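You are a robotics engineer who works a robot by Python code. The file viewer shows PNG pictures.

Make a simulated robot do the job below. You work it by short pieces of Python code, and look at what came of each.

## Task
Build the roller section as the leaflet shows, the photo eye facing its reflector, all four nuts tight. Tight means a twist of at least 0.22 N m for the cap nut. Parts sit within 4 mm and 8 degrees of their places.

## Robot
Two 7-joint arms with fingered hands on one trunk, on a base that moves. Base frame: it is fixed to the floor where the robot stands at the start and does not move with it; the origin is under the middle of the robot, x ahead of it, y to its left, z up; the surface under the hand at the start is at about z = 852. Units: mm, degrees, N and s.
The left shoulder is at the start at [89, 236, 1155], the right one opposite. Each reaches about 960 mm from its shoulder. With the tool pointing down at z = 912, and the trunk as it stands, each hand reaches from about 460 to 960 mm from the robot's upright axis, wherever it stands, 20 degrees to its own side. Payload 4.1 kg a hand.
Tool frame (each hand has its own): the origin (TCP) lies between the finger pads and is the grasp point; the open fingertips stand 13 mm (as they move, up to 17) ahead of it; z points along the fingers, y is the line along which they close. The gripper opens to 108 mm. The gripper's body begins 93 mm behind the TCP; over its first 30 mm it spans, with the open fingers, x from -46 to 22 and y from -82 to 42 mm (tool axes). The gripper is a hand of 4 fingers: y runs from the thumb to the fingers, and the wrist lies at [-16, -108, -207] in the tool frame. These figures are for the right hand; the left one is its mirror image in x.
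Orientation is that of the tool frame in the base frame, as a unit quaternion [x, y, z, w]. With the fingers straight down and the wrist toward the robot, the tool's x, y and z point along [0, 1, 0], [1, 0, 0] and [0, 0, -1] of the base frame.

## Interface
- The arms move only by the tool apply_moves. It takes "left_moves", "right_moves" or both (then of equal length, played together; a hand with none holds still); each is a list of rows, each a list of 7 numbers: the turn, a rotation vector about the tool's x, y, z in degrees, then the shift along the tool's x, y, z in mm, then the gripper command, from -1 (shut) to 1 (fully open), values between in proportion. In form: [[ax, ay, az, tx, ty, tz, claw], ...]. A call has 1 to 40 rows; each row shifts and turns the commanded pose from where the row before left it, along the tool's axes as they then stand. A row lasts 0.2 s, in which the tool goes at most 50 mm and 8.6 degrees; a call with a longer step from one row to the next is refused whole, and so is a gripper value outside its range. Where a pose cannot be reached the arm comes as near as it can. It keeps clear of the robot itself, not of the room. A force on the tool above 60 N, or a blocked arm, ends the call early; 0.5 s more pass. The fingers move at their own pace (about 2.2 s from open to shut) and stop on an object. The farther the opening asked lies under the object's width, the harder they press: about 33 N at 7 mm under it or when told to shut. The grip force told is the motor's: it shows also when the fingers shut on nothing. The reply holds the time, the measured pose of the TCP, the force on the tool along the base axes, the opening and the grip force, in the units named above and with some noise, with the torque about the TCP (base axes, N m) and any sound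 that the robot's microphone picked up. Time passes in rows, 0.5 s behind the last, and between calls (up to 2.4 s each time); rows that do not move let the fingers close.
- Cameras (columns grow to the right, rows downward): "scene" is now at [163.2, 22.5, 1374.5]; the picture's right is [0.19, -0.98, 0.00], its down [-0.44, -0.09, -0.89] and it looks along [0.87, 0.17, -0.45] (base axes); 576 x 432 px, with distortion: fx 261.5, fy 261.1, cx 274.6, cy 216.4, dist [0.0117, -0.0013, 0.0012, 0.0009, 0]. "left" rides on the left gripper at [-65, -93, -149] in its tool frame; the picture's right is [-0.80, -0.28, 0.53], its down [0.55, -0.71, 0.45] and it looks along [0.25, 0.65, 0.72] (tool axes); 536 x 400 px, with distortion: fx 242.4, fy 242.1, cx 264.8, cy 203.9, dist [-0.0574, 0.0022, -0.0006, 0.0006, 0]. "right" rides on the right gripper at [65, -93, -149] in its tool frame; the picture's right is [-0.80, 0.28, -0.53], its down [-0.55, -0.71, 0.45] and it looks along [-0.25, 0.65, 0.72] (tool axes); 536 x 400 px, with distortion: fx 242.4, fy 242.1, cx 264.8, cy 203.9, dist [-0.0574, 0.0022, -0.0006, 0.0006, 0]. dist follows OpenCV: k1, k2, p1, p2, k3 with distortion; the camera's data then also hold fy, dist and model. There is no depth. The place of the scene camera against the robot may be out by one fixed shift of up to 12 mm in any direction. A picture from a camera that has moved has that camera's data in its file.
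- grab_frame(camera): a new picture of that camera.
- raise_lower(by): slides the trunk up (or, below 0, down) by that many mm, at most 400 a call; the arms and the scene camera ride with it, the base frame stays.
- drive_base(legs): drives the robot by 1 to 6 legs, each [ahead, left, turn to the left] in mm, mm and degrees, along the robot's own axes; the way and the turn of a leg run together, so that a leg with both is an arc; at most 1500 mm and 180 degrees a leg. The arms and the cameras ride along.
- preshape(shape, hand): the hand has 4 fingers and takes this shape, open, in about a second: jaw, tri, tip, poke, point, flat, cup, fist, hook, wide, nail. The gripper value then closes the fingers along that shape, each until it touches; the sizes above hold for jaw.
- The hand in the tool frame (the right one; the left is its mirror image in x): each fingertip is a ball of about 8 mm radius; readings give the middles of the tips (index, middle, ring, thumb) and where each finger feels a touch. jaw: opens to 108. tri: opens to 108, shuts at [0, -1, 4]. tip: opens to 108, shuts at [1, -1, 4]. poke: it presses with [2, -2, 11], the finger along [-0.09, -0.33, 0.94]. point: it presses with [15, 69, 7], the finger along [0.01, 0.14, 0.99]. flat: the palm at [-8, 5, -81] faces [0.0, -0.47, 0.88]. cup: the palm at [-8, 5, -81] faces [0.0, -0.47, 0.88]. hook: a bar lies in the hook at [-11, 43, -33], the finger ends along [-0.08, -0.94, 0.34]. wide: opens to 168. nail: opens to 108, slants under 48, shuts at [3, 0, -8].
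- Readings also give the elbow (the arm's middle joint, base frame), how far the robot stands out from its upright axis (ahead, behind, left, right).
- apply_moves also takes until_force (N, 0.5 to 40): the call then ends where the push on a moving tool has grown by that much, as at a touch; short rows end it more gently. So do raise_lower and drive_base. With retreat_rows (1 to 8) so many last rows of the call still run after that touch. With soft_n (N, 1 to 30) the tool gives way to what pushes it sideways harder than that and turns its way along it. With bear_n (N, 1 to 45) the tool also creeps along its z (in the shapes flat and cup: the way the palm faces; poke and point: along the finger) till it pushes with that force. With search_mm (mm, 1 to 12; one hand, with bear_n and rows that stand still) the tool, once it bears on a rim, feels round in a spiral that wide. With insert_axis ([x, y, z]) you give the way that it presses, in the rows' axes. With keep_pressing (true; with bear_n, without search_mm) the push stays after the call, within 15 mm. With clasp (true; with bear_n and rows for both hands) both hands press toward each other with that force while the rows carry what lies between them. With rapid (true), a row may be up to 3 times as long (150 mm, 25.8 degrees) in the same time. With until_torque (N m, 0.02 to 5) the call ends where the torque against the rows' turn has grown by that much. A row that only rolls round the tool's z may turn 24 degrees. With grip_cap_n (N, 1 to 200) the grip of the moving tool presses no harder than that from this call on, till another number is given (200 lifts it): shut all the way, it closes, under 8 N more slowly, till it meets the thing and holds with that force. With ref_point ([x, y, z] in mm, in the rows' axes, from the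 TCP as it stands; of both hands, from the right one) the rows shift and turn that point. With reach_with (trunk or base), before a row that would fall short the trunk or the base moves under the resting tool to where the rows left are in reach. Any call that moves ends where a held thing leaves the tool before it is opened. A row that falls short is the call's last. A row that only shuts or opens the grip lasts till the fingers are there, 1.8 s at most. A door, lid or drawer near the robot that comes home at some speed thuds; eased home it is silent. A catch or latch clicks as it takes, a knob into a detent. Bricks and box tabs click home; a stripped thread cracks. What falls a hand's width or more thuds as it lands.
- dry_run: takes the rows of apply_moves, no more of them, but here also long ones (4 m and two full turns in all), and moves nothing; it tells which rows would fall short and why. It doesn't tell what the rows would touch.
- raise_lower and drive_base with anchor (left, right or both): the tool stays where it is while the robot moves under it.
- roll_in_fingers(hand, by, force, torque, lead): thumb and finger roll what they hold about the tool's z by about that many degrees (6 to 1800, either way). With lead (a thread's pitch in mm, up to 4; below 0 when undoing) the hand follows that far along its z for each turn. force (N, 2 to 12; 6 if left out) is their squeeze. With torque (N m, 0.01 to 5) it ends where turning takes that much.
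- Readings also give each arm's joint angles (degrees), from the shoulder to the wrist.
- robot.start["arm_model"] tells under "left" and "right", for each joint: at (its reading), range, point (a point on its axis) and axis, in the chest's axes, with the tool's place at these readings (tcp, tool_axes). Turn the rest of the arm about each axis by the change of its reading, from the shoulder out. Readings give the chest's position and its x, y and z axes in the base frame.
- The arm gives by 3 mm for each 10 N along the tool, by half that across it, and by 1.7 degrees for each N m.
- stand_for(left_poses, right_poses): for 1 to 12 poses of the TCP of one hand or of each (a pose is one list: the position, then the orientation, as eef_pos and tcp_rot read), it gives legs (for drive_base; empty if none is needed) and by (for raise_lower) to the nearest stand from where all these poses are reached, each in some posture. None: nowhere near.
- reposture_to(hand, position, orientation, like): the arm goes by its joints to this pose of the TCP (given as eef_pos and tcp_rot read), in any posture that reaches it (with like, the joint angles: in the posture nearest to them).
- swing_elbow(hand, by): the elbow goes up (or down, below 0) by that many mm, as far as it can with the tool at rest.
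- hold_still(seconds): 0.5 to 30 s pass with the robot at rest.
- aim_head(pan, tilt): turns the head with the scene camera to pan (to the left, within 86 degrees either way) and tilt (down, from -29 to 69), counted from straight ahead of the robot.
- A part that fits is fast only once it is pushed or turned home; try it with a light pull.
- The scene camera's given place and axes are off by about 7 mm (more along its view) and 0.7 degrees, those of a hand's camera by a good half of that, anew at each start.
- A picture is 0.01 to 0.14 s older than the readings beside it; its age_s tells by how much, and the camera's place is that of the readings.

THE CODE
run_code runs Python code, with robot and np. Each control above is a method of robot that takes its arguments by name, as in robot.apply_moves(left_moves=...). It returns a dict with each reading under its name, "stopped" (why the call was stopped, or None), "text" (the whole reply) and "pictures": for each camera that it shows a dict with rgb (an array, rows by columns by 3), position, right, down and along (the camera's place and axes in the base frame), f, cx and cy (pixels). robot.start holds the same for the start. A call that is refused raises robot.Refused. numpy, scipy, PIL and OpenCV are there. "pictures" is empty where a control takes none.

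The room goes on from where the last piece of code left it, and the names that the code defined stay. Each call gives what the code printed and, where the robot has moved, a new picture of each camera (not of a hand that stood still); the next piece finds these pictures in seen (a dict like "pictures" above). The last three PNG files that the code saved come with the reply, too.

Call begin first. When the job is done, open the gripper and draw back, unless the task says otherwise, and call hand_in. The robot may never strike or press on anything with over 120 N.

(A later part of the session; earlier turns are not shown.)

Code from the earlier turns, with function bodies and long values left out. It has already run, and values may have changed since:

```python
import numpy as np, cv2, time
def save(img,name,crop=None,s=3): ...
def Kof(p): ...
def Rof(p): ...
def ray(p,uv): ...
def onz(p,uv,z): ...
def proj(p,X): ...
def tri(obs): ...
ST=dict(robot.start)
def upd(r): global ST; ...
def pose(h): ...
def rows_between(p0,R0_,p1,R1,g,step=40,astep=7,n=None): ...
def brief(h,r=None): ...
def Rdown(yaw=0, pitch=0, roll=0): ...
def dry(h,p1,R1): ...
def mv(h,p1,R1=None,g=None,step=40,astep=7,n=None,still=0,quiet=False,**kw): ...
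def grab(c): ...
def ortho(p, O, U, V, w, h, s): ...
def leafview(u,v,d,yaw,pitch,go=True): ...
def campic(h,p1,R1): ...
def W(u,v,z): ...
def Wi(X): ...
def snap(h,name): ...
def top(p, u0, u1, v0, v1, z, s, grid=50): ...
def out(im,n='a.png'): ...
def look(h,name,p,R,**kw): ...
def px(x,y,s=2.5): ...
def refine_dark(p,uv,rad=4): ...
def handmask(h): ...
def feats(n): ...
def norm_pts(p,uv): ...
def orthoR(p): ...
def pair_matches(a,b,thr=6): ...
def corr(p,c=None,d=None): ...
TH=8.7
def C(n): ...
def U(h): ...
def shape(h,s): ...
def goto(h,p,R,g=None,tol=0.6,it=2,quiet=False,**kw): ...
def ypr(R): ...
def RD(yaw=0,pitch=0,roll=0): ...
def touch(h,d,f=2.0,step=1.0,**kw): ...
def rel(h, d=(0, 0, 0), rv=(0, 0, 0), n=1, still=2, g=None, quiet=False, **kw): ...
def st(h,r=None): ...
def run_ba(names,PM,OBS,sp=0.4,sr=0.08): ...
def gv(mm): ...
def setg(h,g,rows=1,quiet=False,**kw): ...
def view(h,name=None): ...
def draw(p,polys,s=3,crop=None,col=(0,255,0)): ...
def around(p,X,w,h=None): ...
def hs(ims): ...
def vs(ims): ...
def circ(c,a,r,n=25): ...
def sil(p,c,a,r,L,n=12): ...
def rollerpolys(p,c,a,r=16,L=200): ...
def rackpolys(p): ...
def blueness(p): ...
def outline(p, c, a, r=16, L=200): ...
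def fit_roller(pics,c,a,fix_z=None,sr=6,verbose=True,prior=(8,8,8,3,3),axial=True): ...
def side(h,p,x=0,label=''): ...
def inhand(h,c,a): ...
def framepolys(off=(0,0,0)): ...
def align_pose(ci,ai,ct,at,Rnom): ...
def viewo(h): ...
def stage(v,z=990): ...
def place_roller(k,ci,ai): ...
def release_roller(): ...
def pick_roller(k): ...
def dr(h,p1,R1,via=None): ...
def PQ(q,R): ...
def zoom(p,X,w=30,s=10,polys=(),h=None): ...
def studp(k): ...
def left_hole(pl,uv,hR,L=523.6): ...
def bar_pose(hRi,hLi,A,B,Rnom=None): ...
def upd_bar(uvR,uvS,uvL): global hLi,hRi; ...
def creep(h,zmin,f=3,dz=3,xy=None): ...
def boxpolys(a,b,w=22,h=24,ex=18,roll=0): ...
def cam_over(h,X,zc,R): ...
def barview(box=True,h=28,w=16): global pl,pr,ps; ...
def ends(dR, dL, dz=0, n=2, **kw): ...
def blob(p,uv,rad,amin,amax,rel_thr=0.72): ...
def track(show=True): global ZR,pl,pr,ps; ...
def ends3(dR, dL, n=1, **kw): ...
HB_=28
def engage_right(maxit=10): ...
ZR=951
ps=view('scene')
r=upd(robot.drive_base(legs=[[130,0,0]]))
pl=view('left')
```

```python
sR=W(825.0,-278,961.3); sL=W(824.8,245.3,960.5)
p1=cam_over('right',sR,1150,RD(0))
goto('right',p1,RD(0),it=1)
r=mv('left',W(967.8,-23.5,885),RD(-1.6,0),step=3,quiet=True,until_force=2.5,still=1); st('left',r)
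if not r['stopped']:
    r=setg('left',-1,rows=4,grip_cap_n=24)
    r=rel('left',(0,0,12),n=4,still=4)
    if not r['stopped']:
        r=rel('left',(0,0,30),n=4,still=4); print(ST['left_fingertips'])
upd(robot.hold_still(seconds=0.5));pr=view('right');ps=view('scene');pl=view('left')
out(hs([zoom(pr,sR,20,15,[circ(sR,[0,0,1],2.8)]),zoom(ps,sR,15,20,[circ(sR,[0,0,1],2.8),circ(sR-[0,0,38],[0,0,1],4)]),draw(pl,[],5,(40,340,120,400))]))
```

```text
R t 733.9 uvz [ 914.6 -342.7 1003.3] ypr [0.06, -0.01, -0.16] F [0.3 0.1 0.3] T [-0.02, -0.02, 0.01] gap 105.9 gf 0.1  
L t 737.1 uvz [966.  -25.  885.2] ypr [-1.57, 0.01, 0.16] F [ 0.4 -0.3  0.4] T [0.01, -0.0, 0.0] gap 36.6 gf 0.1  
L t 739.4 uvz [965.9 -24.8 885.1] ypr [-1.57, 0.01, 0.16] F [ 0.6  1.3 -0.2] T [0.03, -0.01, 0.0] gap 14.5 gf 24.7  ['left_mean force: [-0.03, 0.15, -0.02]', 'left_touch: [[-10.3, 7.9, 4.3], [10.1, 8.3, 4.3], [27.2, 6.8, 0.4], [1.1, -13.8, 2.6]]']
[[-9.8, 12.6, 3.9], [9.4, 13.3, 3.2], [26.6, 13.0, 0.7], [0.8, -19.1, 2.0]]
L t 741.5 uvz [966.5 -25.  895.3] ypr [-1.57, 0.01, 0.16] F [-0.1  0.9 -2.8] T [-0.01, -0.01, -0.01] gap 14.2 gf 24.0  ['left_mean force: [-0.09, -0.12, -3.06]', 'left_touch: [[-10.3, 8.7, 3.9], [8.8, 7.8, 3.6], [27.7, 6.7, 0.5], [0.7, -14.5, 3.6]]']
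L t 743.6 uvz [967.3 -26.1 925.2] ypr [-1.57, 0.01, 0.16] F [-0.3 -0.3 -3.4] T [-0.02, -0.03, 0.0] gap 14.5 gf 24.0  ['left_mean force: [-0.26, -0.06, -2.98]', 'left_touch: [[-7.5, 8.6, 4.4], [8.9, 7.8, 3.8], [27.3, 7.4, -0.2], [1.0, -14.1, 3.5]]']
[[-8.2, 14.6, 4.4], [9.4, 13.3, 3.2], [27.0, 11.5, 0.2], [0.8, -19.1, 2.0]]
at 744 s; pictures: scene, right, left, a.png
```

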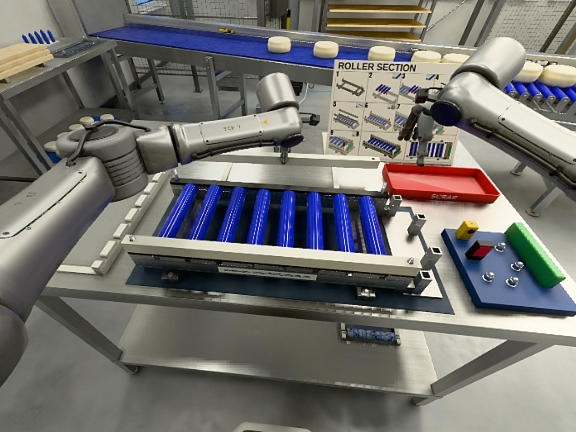

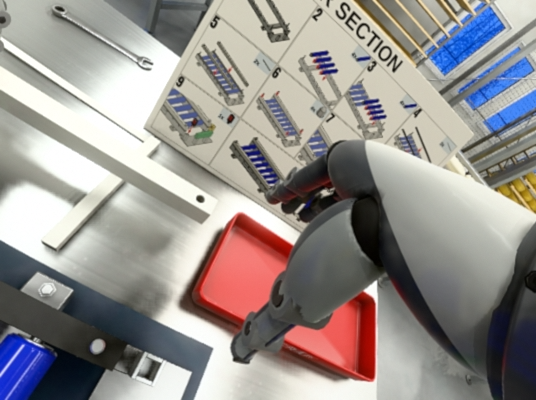

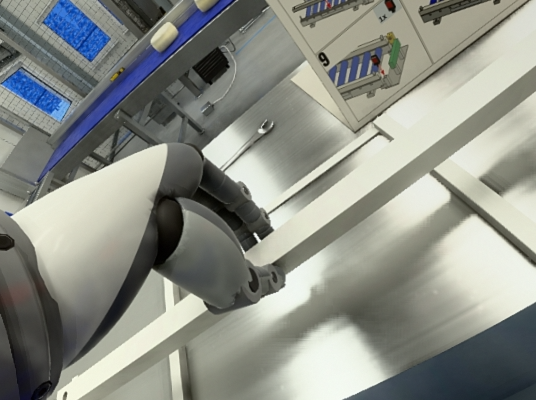

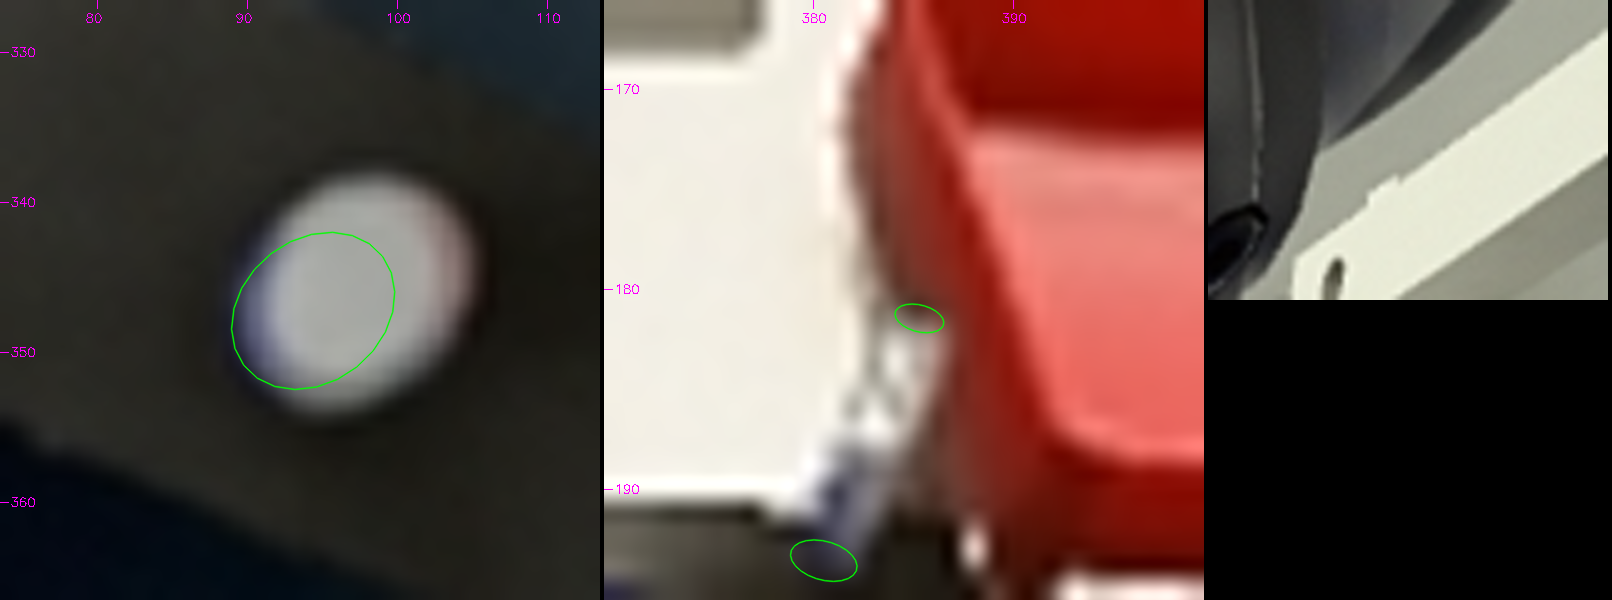

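```python
sR=onz(pr,(97,346.2),961.3); ds=np.array([385.2,182.2])-proj(ps,sR)[0]; print(Wi(sR),ds)
mv('left',W(966,-14,940),RD(-3.5,0,0),n=4,quiet=True)
mv('left',W(950,-14,1012),RD(-4,0,0),step=15,quiet=True)
goto('left',W(826,-17,1004),RD(-4,0,0),step=15)
upd(robot.hold_still(seconds=0.5))
def blobL(pl):
    q=dict(pl); q['rgb']=np.pad(pl['rgb'],((0,20),(0,0),(0,0)),constant_values=230)
    return blob(q,(72,386),22,8,60,0.8)
def track(show=True):
    global pr,pl,ps,ZR
    pr=view('right');pl=view('left');ps=view('scene')
    a=blob(pr,proj(pr,sR+[0,0,ZR-961])[0],50,120,900,0.8); b=blobL(pl)
    if a is None: print('no right hole'); return None,None
    hR=onz(pr,a,ZR); c=blob(ps,proj(ps,hR)[0]+ds,7,1.5,25,0.75)
    if c is not None:
        zs=np.arange(940,1030,0.5); e=[abs(proj(ps,onz(pr,a,z))[0][1]+ds[1]-c[1]) for z in zs]; ZR=zs[int(np.argmin(e))]; hR=onz(pr,a,ZR)
    hL=left_hole(pl,b,hR) if b is not None else None
    if show: print('t',ST['time'],'R',Wi(hR),'' if c is not None else '(z?)','Lpx',b,'L',None if hL is None else Wi(hL),'hand',U('left'),'Fz',ST.get('left_mean force',[0,0,0])[2])
    return hR,hL
ZR=1005; hR,hL=track()
out(hs([zoom(pr,sR,45,6),zoom(pl,sL,42,7,[circ(sL,[0,0,1],2.8),circ(sL-[0,0,38],[0,0,1],4)]),zoom(ps,sR+[0,0,30],15,18,[[hR]] if hR is not None else [])]))
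```

```text
[ 826.  -278.9  961.3] [-0.4  1. ]
L t 751.2 uvz [ 825.8  -14.3 1003.6] ypr [-3.92, -0.23, 0.25] F [-0.5  0.1 -3. ] T [-0.02, -0.01, -0.01] gap 14.9 gf 23.6  ['left_touch: [[-9.1, 8.7, 4.4], [9.2, 8.0, 4.2], [27.2, 7.2, 1.4], [1.3, -13.7, 3.7]]']
t 751.7 R [ 821.6 -273.2 1013.5]  Lpx [ 71.5 390.2] L [ 827.5  250.3 1007.1] hand [ 825.9  -14.3 1003.6] Fz -2.72
at 752 s; pictures: scene, left, a.png
```

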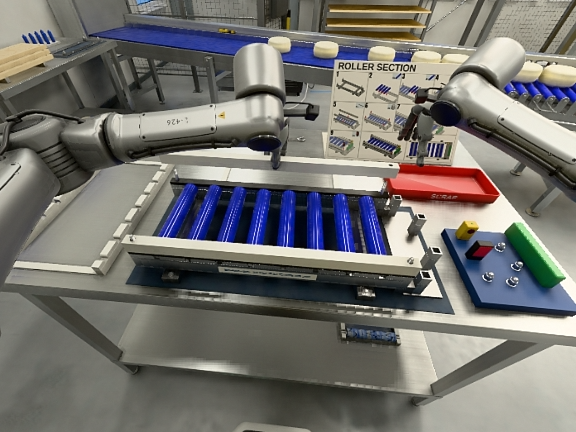

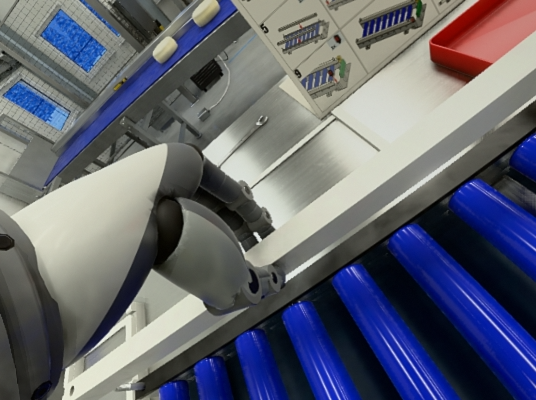

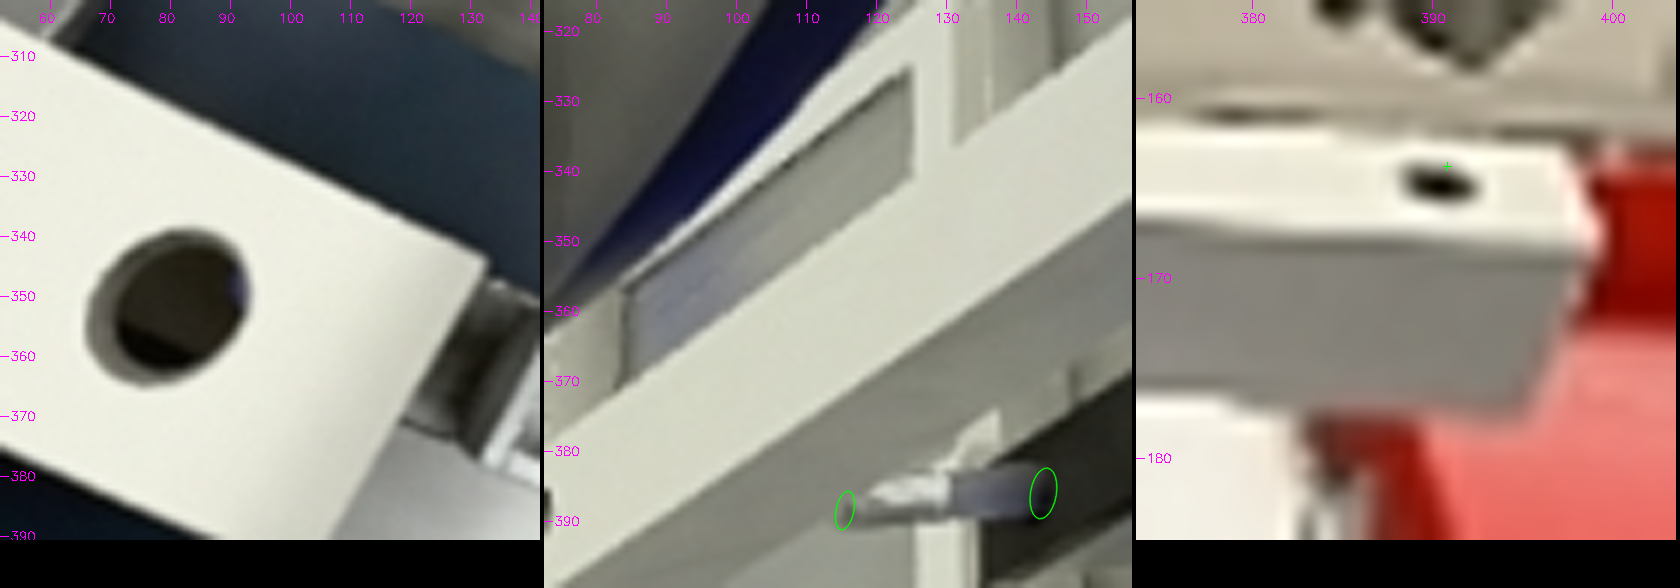

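```python
sL=W(825.4,245.3,960.5)
def engage_right(maxit=10):
    global ZR
    for i in range(maxit):
        hR,hL=track()
        if hR is None or hL is None: return False
        dR=Wi(sR+[0,0,HB_+4]-hR); dL=Wi(sL+[0,0,HB_+15]-hL)
        if np.hypot(*dR[:2])<1.3 and abs(dR[2])<3 and dL[2]<4:
            ends3((dR[0]*0.5,dR[1]*0.5,dR[2]-11),(0,-6),n=2,still=2); ZR-=10; print('dip'); track(); return True
        ends3(dR*0.8,(dL[0]*0.8,dL[2]*0.8),n=3,still=2); ZR+=dR[2]*0.8
    return False
print(engage_right())
barview(False)
```

```text
t 751.7 R [ 821.6 -273.2 1013.5]  Lpx [ 71.5 390.2] L [ 827.5  250.3 1007.1] hand [ 825.9  -14.3 1003.6] Fz -2.72
t 753.2 R [ 825.5 -277.9  998.5]  Lpx [ 70.9 390.6] L [ 826.6  245.7 1003.9] hand [827.7 -18.1 994.2] Fz -2.94
t 754.7 R [ 827.5 -279.3  993.5]  Lpx [ 70.5 390.8] L [ 824.   244.1 1004.9] hand [827.  -19.7 991.9] Fz -3.14
t 756.2 R [ 825.6 -279.1  993.5]  Lpx [ 70.6 390.9] L [ 826.2  244.4 1004.8] hand [827.3 -19.6 991.9] Fz -2.96
dip
t 757.5 R [ 825.6 -278.8  982.5]  Lpx [ 70.7 390.9] L [826.5 244.5 998.2] hand [827.2 -19.4 983.9] Fz -2.95
True
pred R [ 825.1 -278.5  976.3] L [ 832.5  244.5 1000.7]
at 758 s; pictures: scene, left, a.png
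```

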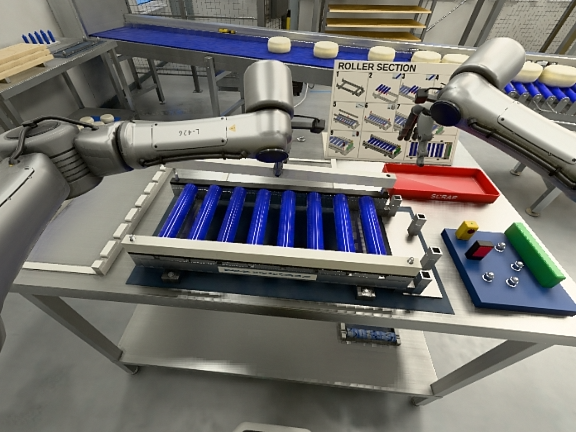

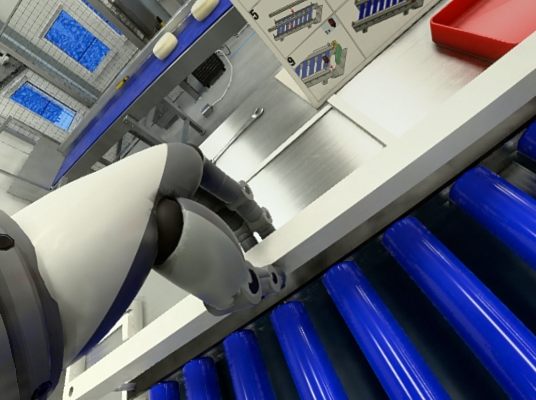

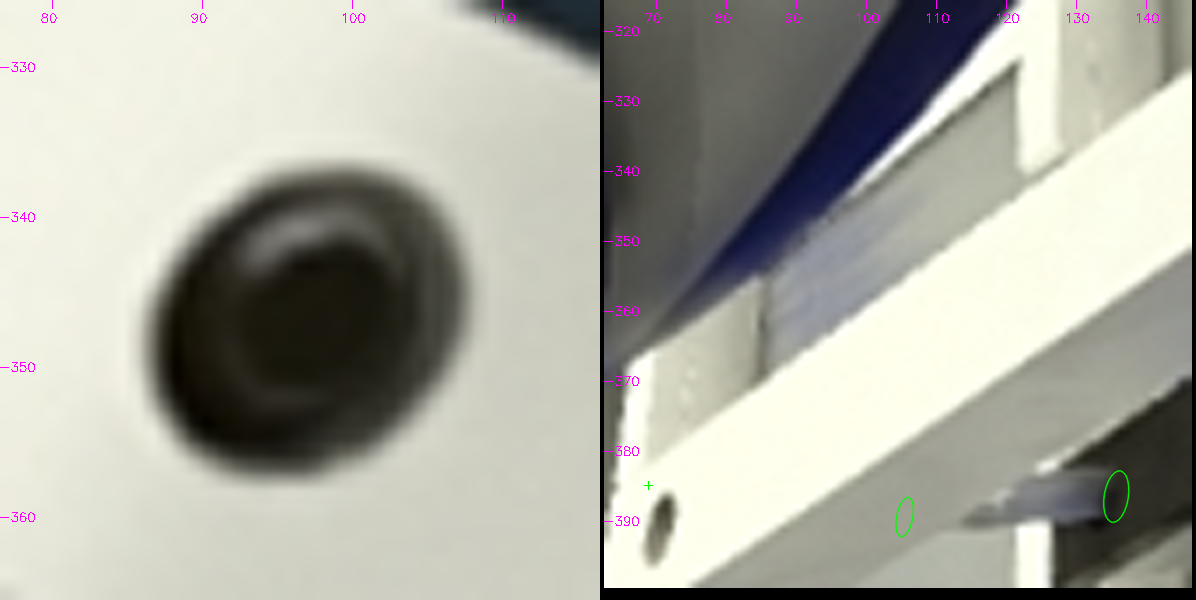

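```python
for i in range(6):
    hR,hL=track()
    dL=Wi(sL+[0,0,HB_+4]-hL)
    if abs(dL[0])<1.0 and dL[2]>-4:
        ends3((0,0,-3),(dL[0]*0.5,dL[2]-12),n=3,still=2); ZR-=3; print('dip'); track(); break
    ends3((0,0,0),(dL[0]*0.9,dL[2]*0.8),n=2,still=2)
st('left'); barview(False)
```

```text
t 758.0 R [ 825.6 -278.8  982.5]  Lpx [ 70.6 391. ] L [826.3 244.5 998.3] hand [827.2 -19.4 984. ] Fz -3.18
t 759.3 R [ 825.4 -278.8  981.5]  Lpx [ 70.7 391.2] L [826.  244.7 991.4] hand [827.1 -19.2 980.3] Fz -3.39
dip
t 760.8 R [ 825. -279.  978.]  Lpx [ 69.8 390.9] L [825.  244.6 981.7] hand [827.4 -19.5 973.6] Fz -2.72
L t 760.8 uvz [827.4 -19.5 973.6] ypr [-3.35, -0.02, 1.22] F [ 2.8  0.9 -2.9] T [0.04, -0.04, 0.04] gap 14.9 gf 24.0  
pred R [ 826.5 -278.7  972. ] L [831.5 244.8 984.3]
at 761 s; pictures: scene, left, a.png
```

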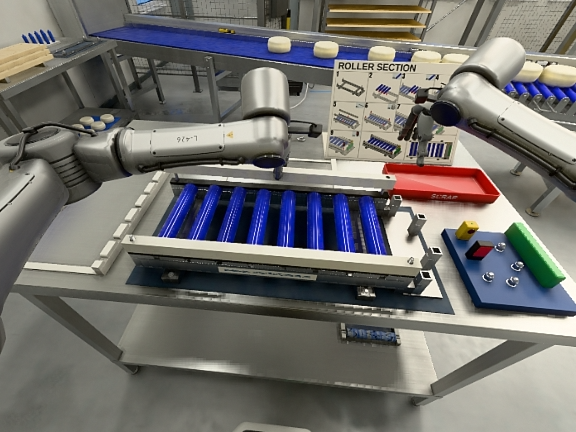

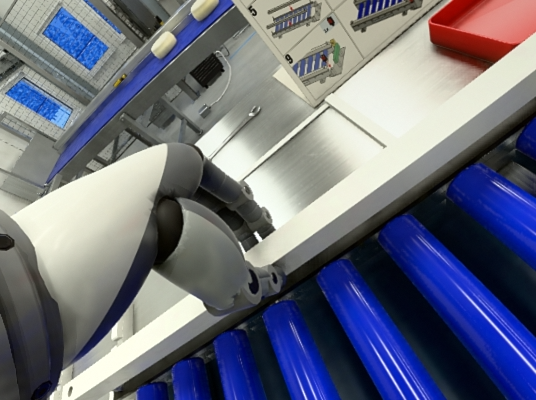

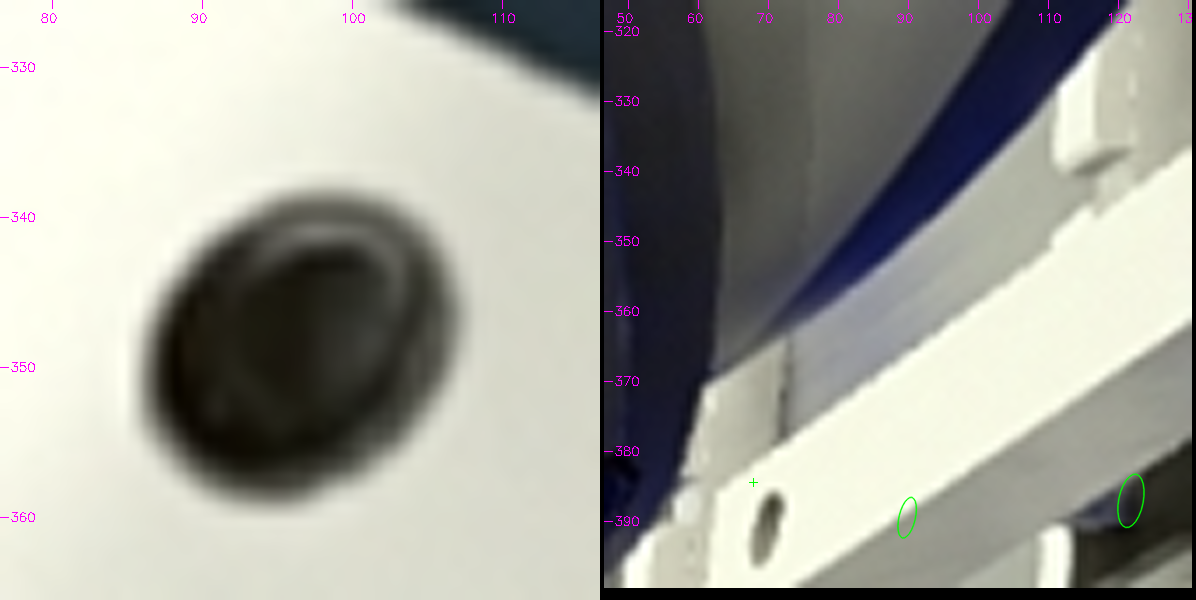

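```python
r=creep('left',940,f=1.5,xy=(828.3,-19.3))
barview(False)
```

```text
[827.5 -20.8 970.8] [ 1.1  0.2 -2.8] | [827.1 -19.2 967.3] [ 0.  -0.1 -3.1] | [827.9 -18.4 964.8] [ 0.3 -0.2 -2.9] | [828.6 -20.5 962.6] [-0.1  0.1 -2.7] | [827. -19. 960.] [ 0.2 -0.5 -3.5] | [828.1 -19.2 956. ] [-0.1 -0.3 -3.3] | [829.  -18.9 951.3] [-0.   0.1 -3.2] | [828.9 -20.  949.4] [-0.  -0.3 -3.2] | [828.4 -19.6 946.9] [-0.2  0.1 -3. ] | [828.5 -19.5 946.4] [-0.8  0.1  3.2] | 
L t 774.4 uvz [828.5 -19.5 946.4] ypr [-3.43, -0.2, 0.9] F [-1.2  0.1  3.5] T [-0.03, -0.04, 0.02] gap 15.7 gf 24.2  ['left_mean force: [-0.85, -0.06, 3.16]', 'left_touch: [[-9.2, 8.4, 3.5], [9.0, 7.0, 3.3], [26.8, 5.5, 0.5], [0.7, -14.1, 2.0]]']
pred R [ 827.9 -278.7  945.4] L [832.3 244.7 956.3]
at 775 s; pictures: scene, left, a.png
```

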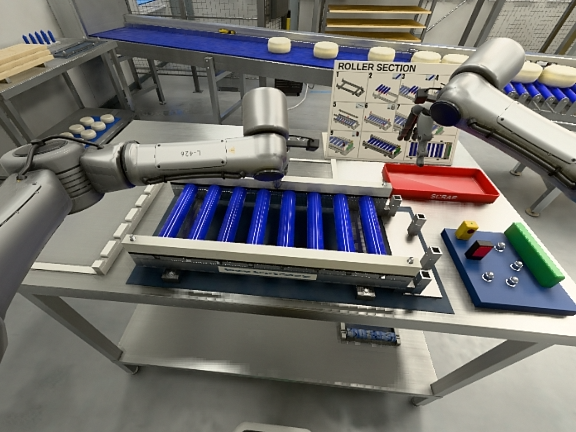

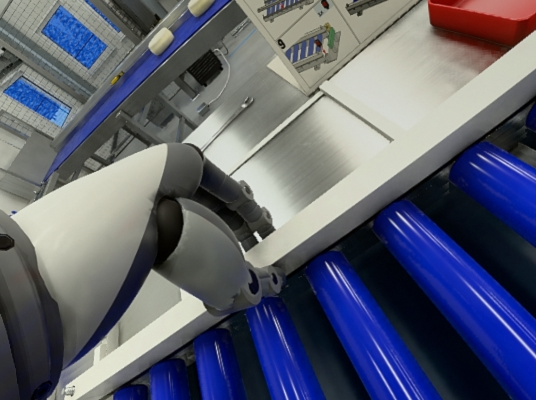

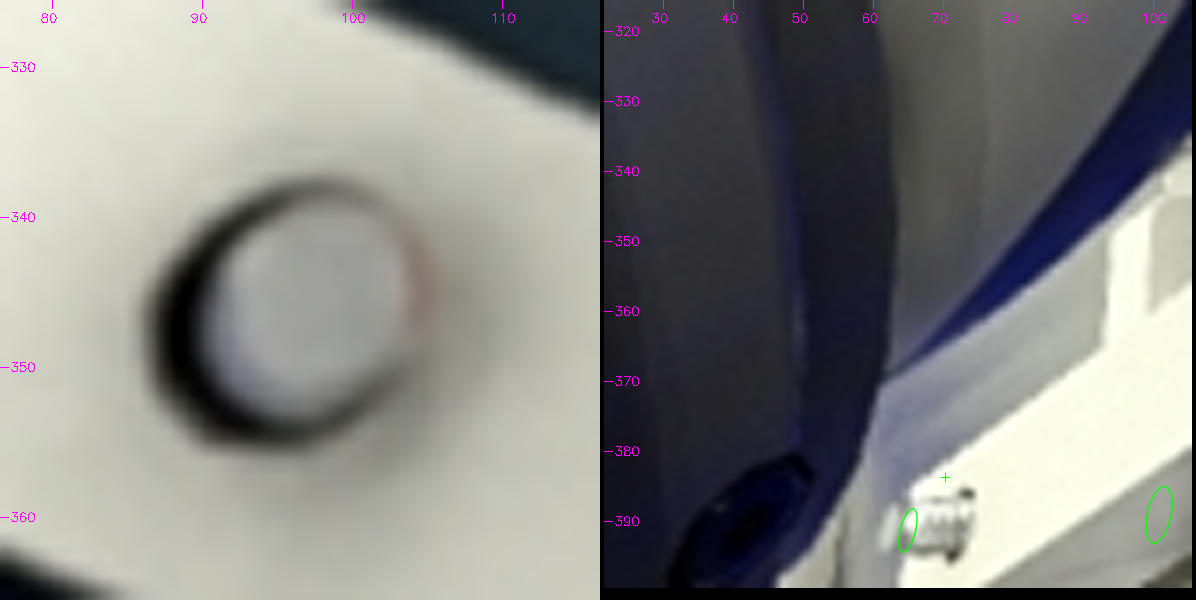

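```python
setg('left',gv(37),rows=3,quiet=True)
rel('left',(0,0,25),n=4,still=0,quiet=True); rel('left',(0,0,70),n=2,still=0,quiet=True)
mv('left',W(760,380,1080),RD(0),quiet=True)
mv('right',W(850,-450,1030),RD(0),quiet=True)
def lookr(name,q,R):
    goto('right',W(*q),R,it=0); upd(robot.hold_still(seconds=0.5)); snap('right',name); return C(name)
t1=lookr('t1',(760,-560,1000),RD(0))
t2=lookr('t2',(660,-610,990),RD(0))
t3=lookr('t3',(700,-540,1000),RD(60))
out(hs([top(p,560,820,-600,-390,880,2.5) for p in(t1,t2,t3)]),'a.png')
out(hs([draw(t1,[],3,(0,200,260,400)),draw(t2,[],3,(0,60,260,330))]),'b.png')
```

```text
R t 785.5 uvz [ 760.5 -561.6 1000.3] ypr [-0.35, 0.26, 0.22] F [-0.3 -0.2  0.1] T [-0.01, 0.01, 0.01] gap 105.9 gf 0.0  
R t 787.8 uvz [ 662.1 -608.8  986.2] ypr [0.22, -0.09, -0.07] F [ 0.3 -0.2 -0.9] T [-0.0, -0.02, -0.03] gap 105.9 gf 0.1  
R t 790.5 uvz [ 698.5 -541.1 1002.8] ypr [60.32, 0.04, -0.23] F [-0.2  0.2  0.3] T [-0.01, 0.0, 0.01] gap 105.9 gf 0.0
at 791 s; pictures: scene, right, left, a.png, b.png
```

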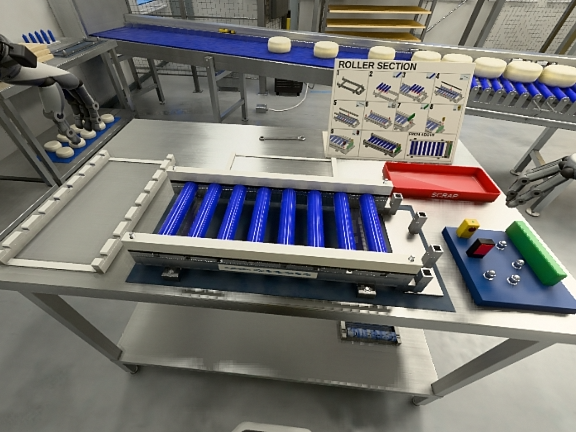

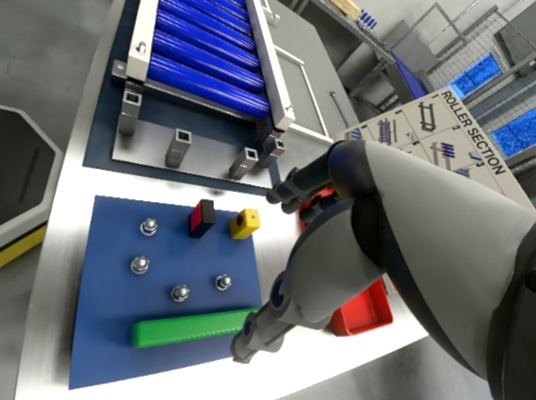

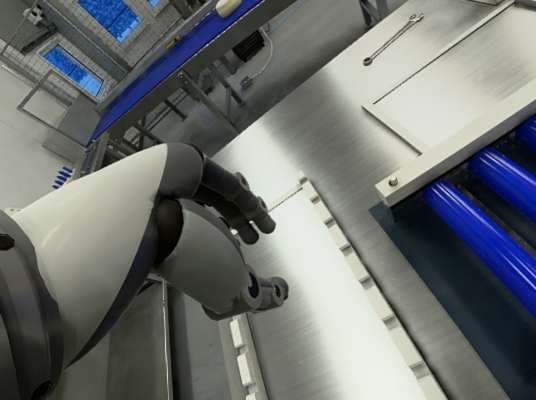

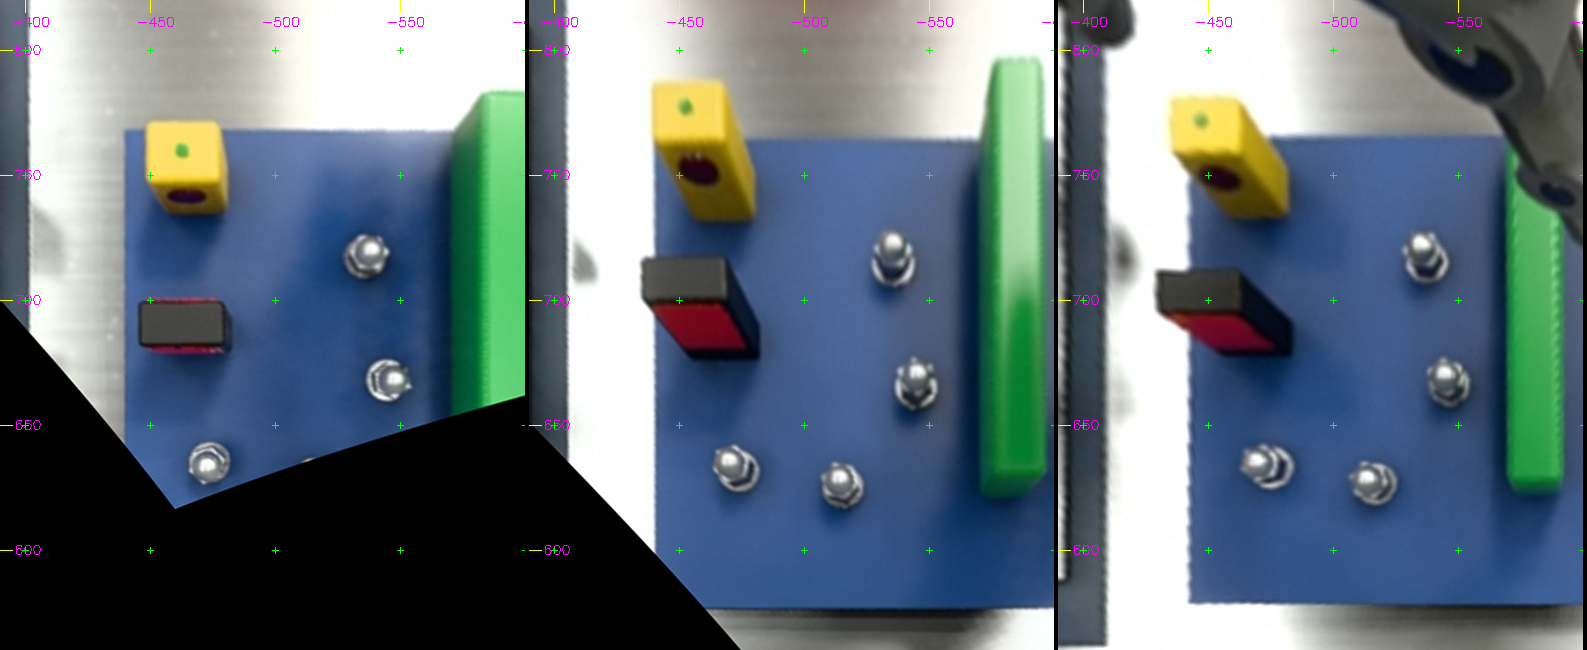

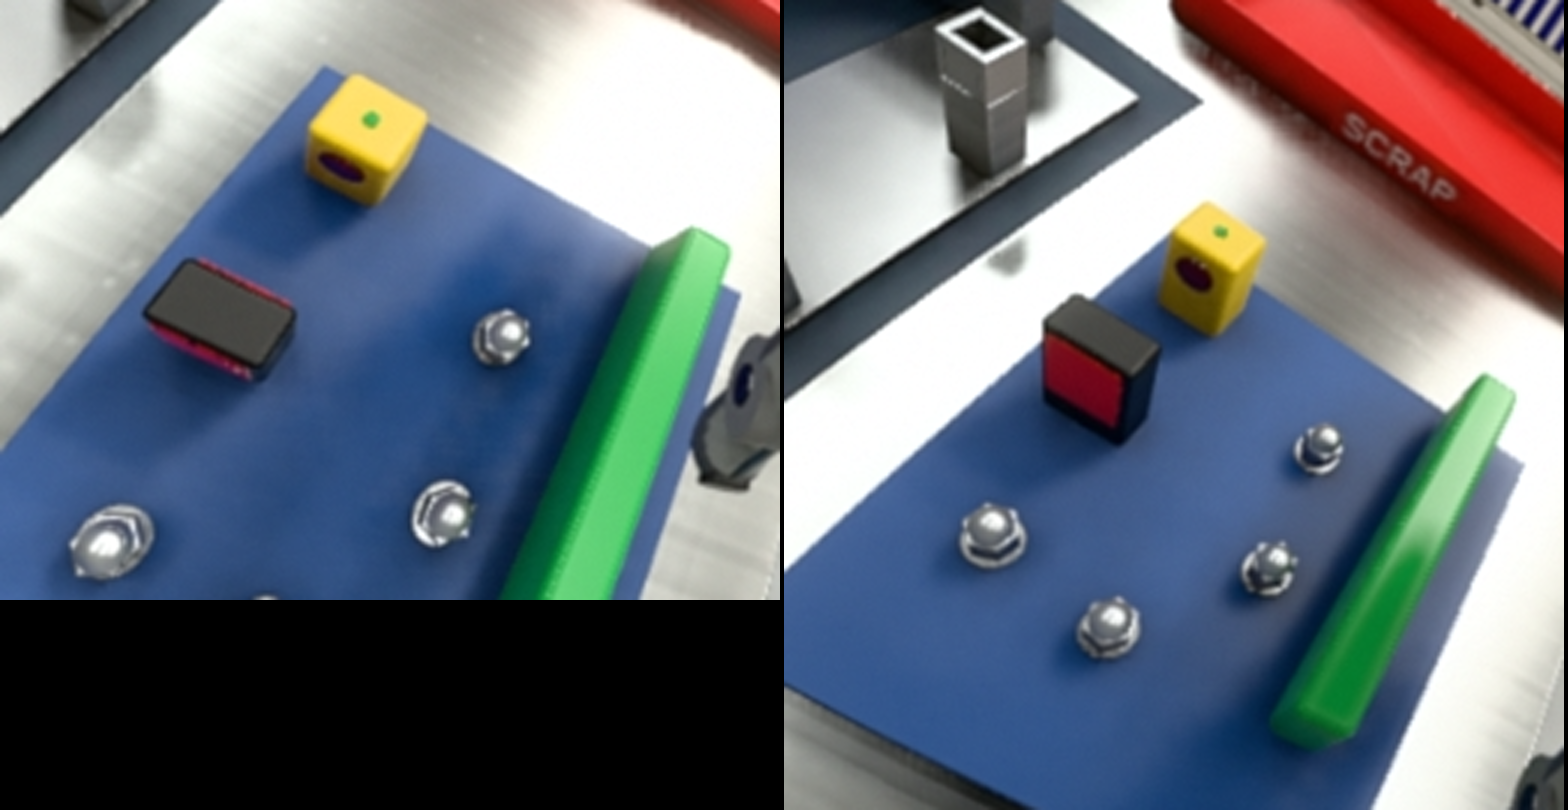

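```python
def fromtop(p,x,y,k,u1=820,v1=-390,z=880,s=2.5,wd=529): return proj(p,W(u1-y/s,v1-(x-k*wd)/s,z))[0]
T=[t1,t2,t3]
def tri3(name,*xy):
    X,e=tri([(T[k],fromtop(T[k],*q,k)) for k,q in enumerate(xy) if q]); print(name,Wi(X),np.round(e,1)); return X
tri3('tray corner',(125,130),(653,139),(1190,137))
tri3('led',(181,151),(685,106),(1200,120))
tri3('eye top BL',(147,123),(653,82),(1170,97))
tri3('refl top FL',(140,344),(642,299),(1158,311))
tri3('refl top BR',(222,303),(724,259),(1241,271))
tri3('nutA flange',(209,463),(738,470),(1273,467))
tri3('nutC flange',(387,380),(917,387),(1449,384))
tri3('nutD flange',(366,257),(894,265),(1427,262))
tri3('nutA dome',(206,467),(733,464),(1257,464))
tri3('nutC dome',(395,381),(917,379),(1445,380))
tri3('nutD dome',(371,251),(893,245),(1420,250))
out(hs([top(p,600,740,-570,-450,874,5,20) for p in(t1,t2,t3)]),'a.png')
```

```text
tray corner [ 771.2 -437.3  871. ] [0.8 1.2 0.4]
led [ 746.1 -466.7  918.8] [0.7 0.8 0.2]
eye top BL [ 756.9 -454.5  915.4] [0.8 0.7 0.2]
refl top FL [ 680.2 -452.9  919.9] [1.  1.4 0.4]
refl top BR [ 694.2 -480.5  919. ] [1.1 1.6 0.5]
nutA flange [ 633.9 -472.6  872.9] [0.6 1.1 0.5]
nutC flange [ 667.9 -545.6  873.9] [0.4 0.4 0.2]
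nutD flange [ 717.9 -536.6  873.9] [0.9 0.7 0. ]
nutA dome [ 633.5 -472.6  885.2] [0.8 0.7 0.6]
nutC dome [ 666.9 -545.9  885.1] [1.7 0.9 0.4]
nutD dome [ 717.4 -536.4  887.4] [1.2 0.5 0.8]
at 791 s; pictures: a.png
```

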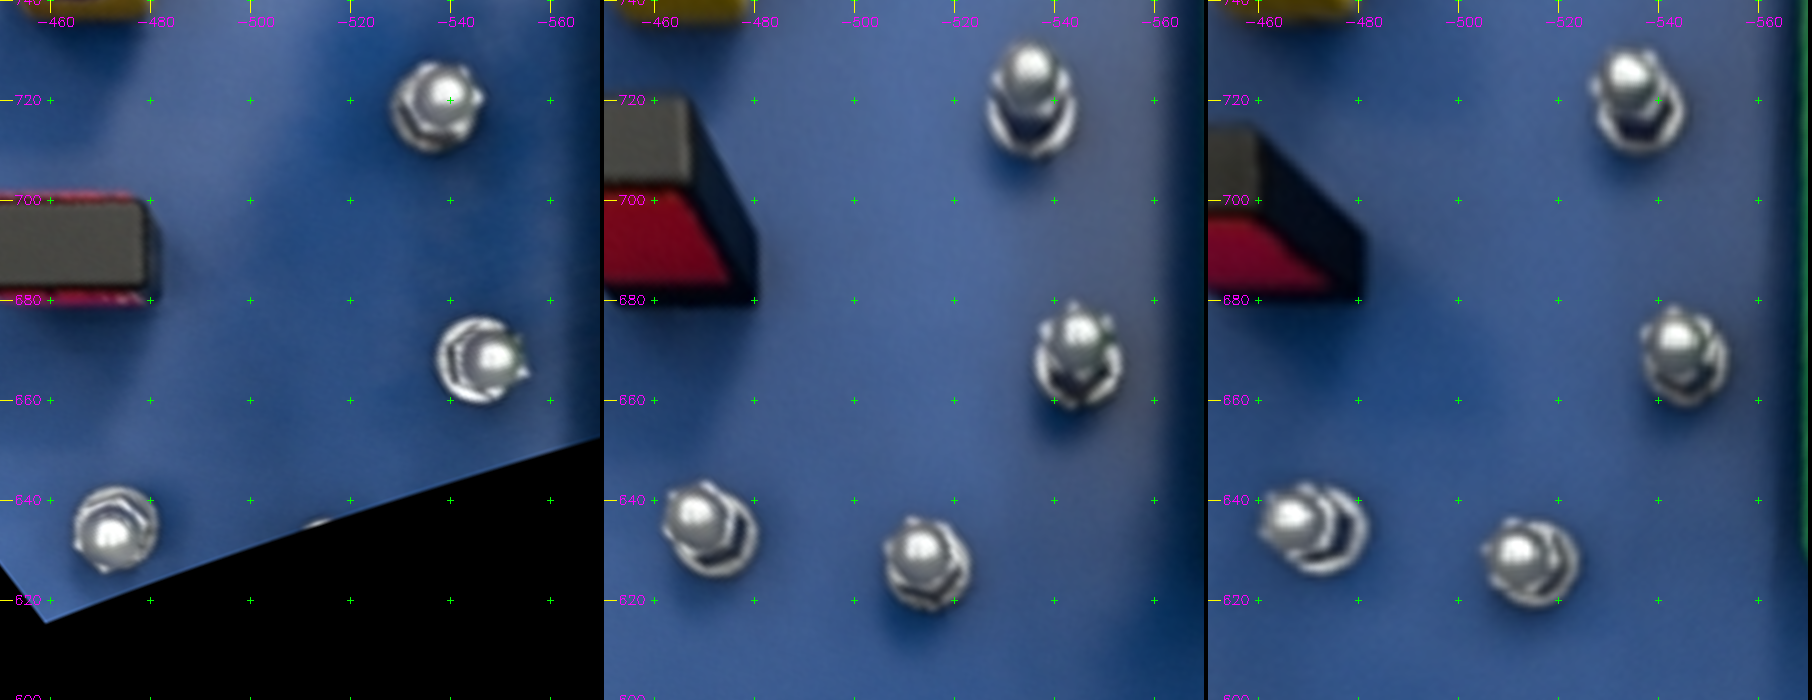

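```python
NUT={'A':(633.8,-472.7,98),'B':(626.8,-515.3,104),'C':(668,-545.5,22),'D':(717.7,-536.3,0)}
mv('right',W(700,-490,1030),RD(80),quiet=True)
r=upd(robot.drive_base(legs=[[-60,0,0]])); print(r['stopped'],Wi([*ST['robot x, y, heading'][:2],0]))
shape('right','tip')
u,v,yw=NUT['A']
goto('right',W(u,v,960),RD(yw),g=gv(24),it=0)
goto('right',W(u,v,915),RD(yw)); print(ST['right_fingertips'],ST['right_joint angles'])
upd(robot.hold_still(seconds=0.5)); pr=view('right')
def nutpolys(c,yaw=None):
    Ps=[circ(c+[0,0,2],[0,0,1],8.5),circ(c,[0,0,1],8.5)]
    if yaw is not None:
        for z in(2,12):
            a=np.radians(TH+yaw+30+60*np.arange(7)); Ps.append(c+np.c_[7.5*np.cos(a),7.5*np.sin(a),np.full(7,z)])
    return Ps
out(hs([zoom(pr,W(u,v,880),50,7,nutpolys(W(u,v,872),yw)),zoom(pr,W(*NUT['B'][:2],880),30,10,nutpolys(W(*NUT['B'][:2],872),104))]))
```

```text
None [ 96.9 -61.6   0. ]
[[1.1, 57.1, 4.7], [-9.7, -4.0, -46.4], [-26.8, -8.1, -57.2], [-7.0, -60.8, 1.4]] 103.7
R t 795.8 uvz [ 632.9 -473.8  963. ] ypr [98.1, 0.1, -0.13] F [-0.8  1.1  0.5] T [-0.02, 0.05, -0.02] gap 41.7 gf 0.1  
R t 797.8 uvz [ 633.3 -472.2  913.9] ypr [98.09, 0.15, 0.21] F [ 0.7  0.5 -0.1] T [-0.0, -0.02, 0.0] gap 24.6 gf 0.0  
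[[0.0, 18.5, 3.5], [-9.5, -4.0, -50.7], [-26.8, -6.7, -58.1], [-0.8, -20.4, 2.4]] [36.9, 77.0, -26.1, 99.8, 119.2, -87.3, -69.2]
at 798 s; pictures: scene, right, left, a.png
```

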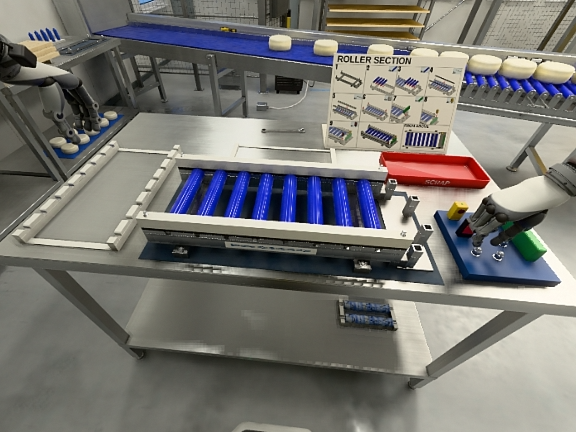

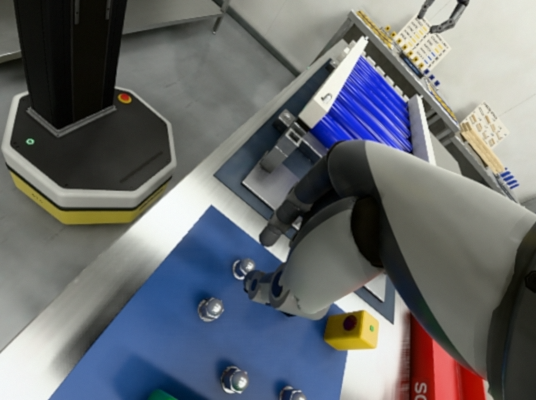

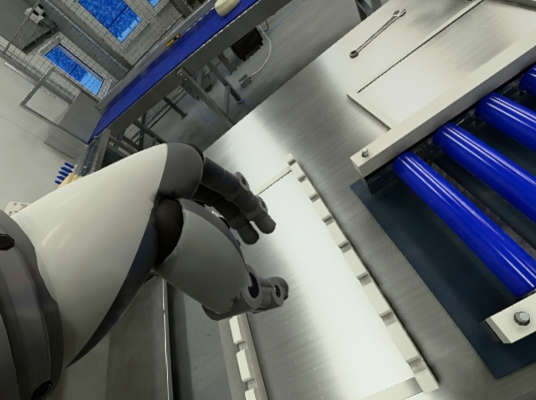

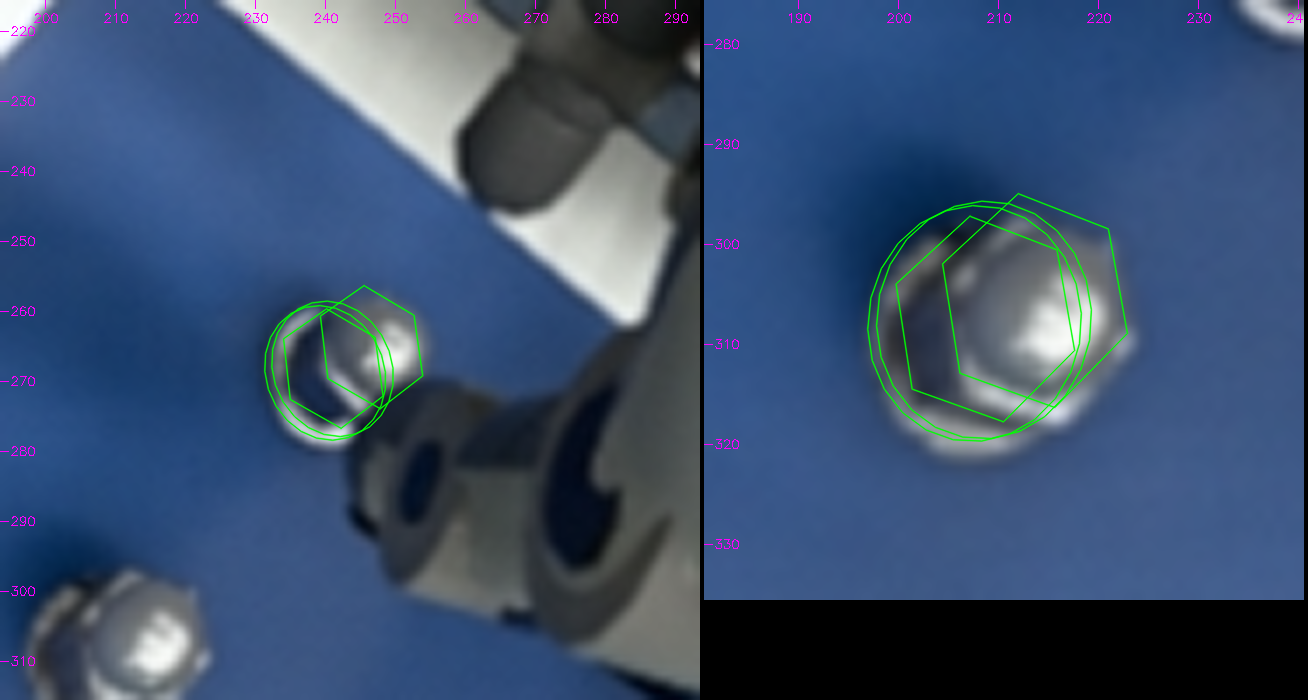

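```python
def pick_nut(u,v,yw,f=10,gap=24):
    R=RD(yw); p=W(u,v,0)+R.apply([0.3,0.8,0])
    goto('right',p+[0,0,897],R,g=gv(gap),it=2)
    r=mv('right',p+[0,0,881],R,step=1.5,quiet=True,until_force=2.5,still=1); st('right',r)
    z=U('right')[2]
    if z>889: return False
    goto('right',p+[0,0,max(z,884)+0.8],R,it=1)
    setg('right',-1,rows=5,grip_cap_n=f)
    return True
if pick_nut(634.2,-473.1,98):
    r=rel('right',(0,0,10),n=3,still=2); r=rel('right',(0,0,30),n=3,still=2); print(ST['right_fingertips'])
pr=view('right'); out(draw(pr,[],8,(210,210,320,310)))
```

```text
R t 800.0 uvz [ 633.5 -471.   897. ] ypr [97.63, -0.39, 0.52] F [ 0.6 -0.7  0.9] T [0.01, 0.02, 0.04] gap 24.6 gf 0.1  
R t 802.4 uvz [ 635.  -473.5  885.8] ypr [98.1, 0.23, -0.03] F [0.6 0.6 0.5] T [0.01, -0.0, -0.01] gap 25.0 gf 0.1 STOP stopped in row 10 (right hand): the force on the tool changed by as much as was asked; the commanded pose now lies on the row's line, as far along as the tool got 
R t 803.8 uvz [ 632.5 -471.7  887.4] ypr [97.74, -0.21, 0.15] F [ 0.3  0.1 -0.3] T [-0.02, 0.01, -0.02] gap 25.7 gf 0.0  
R t 806.1 uvz [ 632.6 -471.4  887.8] ypr [97.74, -0.21, 0.15] F [-0.  -0.7  0.4] T [-0.02, 0.06, 0.01] gap 9.2 gf 4.4  ['right_mean force: [0.04, 0.02, 0.15]', 'right_touch: [[1.6, 7.1, 3.7], -, -, [-0.8, -8.4, 3.9]]']
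[[0.9, 10.9, 5.2], [-8.8, -3.2, -59.8], [-26.8, -6.0, -68.8], [-0.2, -13.6, 3.0]]
R t 807.1 uvz [ 633.8 -472.9  896.3] ypr [97.74, -0.21, 0.15] F [-0.2  1.8  0.1] T [-0.03, -0.04, -0.02] gap 8.9 gf 4.8  ['right_mean force: [-0.19, -0.12, 0.08]', 'right_touch: [[2.7, 6.2, 4.6], -, -, [-0.1, -7.4, 3.0]]']
R t 808.2 uvz [ 633.6 -470.9  926.2] ypr [97.74, -0.23, 0.03] F [-0.  -0.1  0. ] T [-0.02, -0.01, 0.01] gap 8.9 gf 4.6  ['right_mean force: [-0.38, 0.04, 0.45]', 'right_touch: [[2.5, 6.5, 3.8], -, -, [-0.4, -7.2, 3.1]]']
[[0.9, 10.9, 5.2], [-8.8, -3.2, -59.8], [-26.8, -6.0, -68.8], [-0.2, -13.6, 3.0]]
at 808 s; pictures: scene, right, a.png
```

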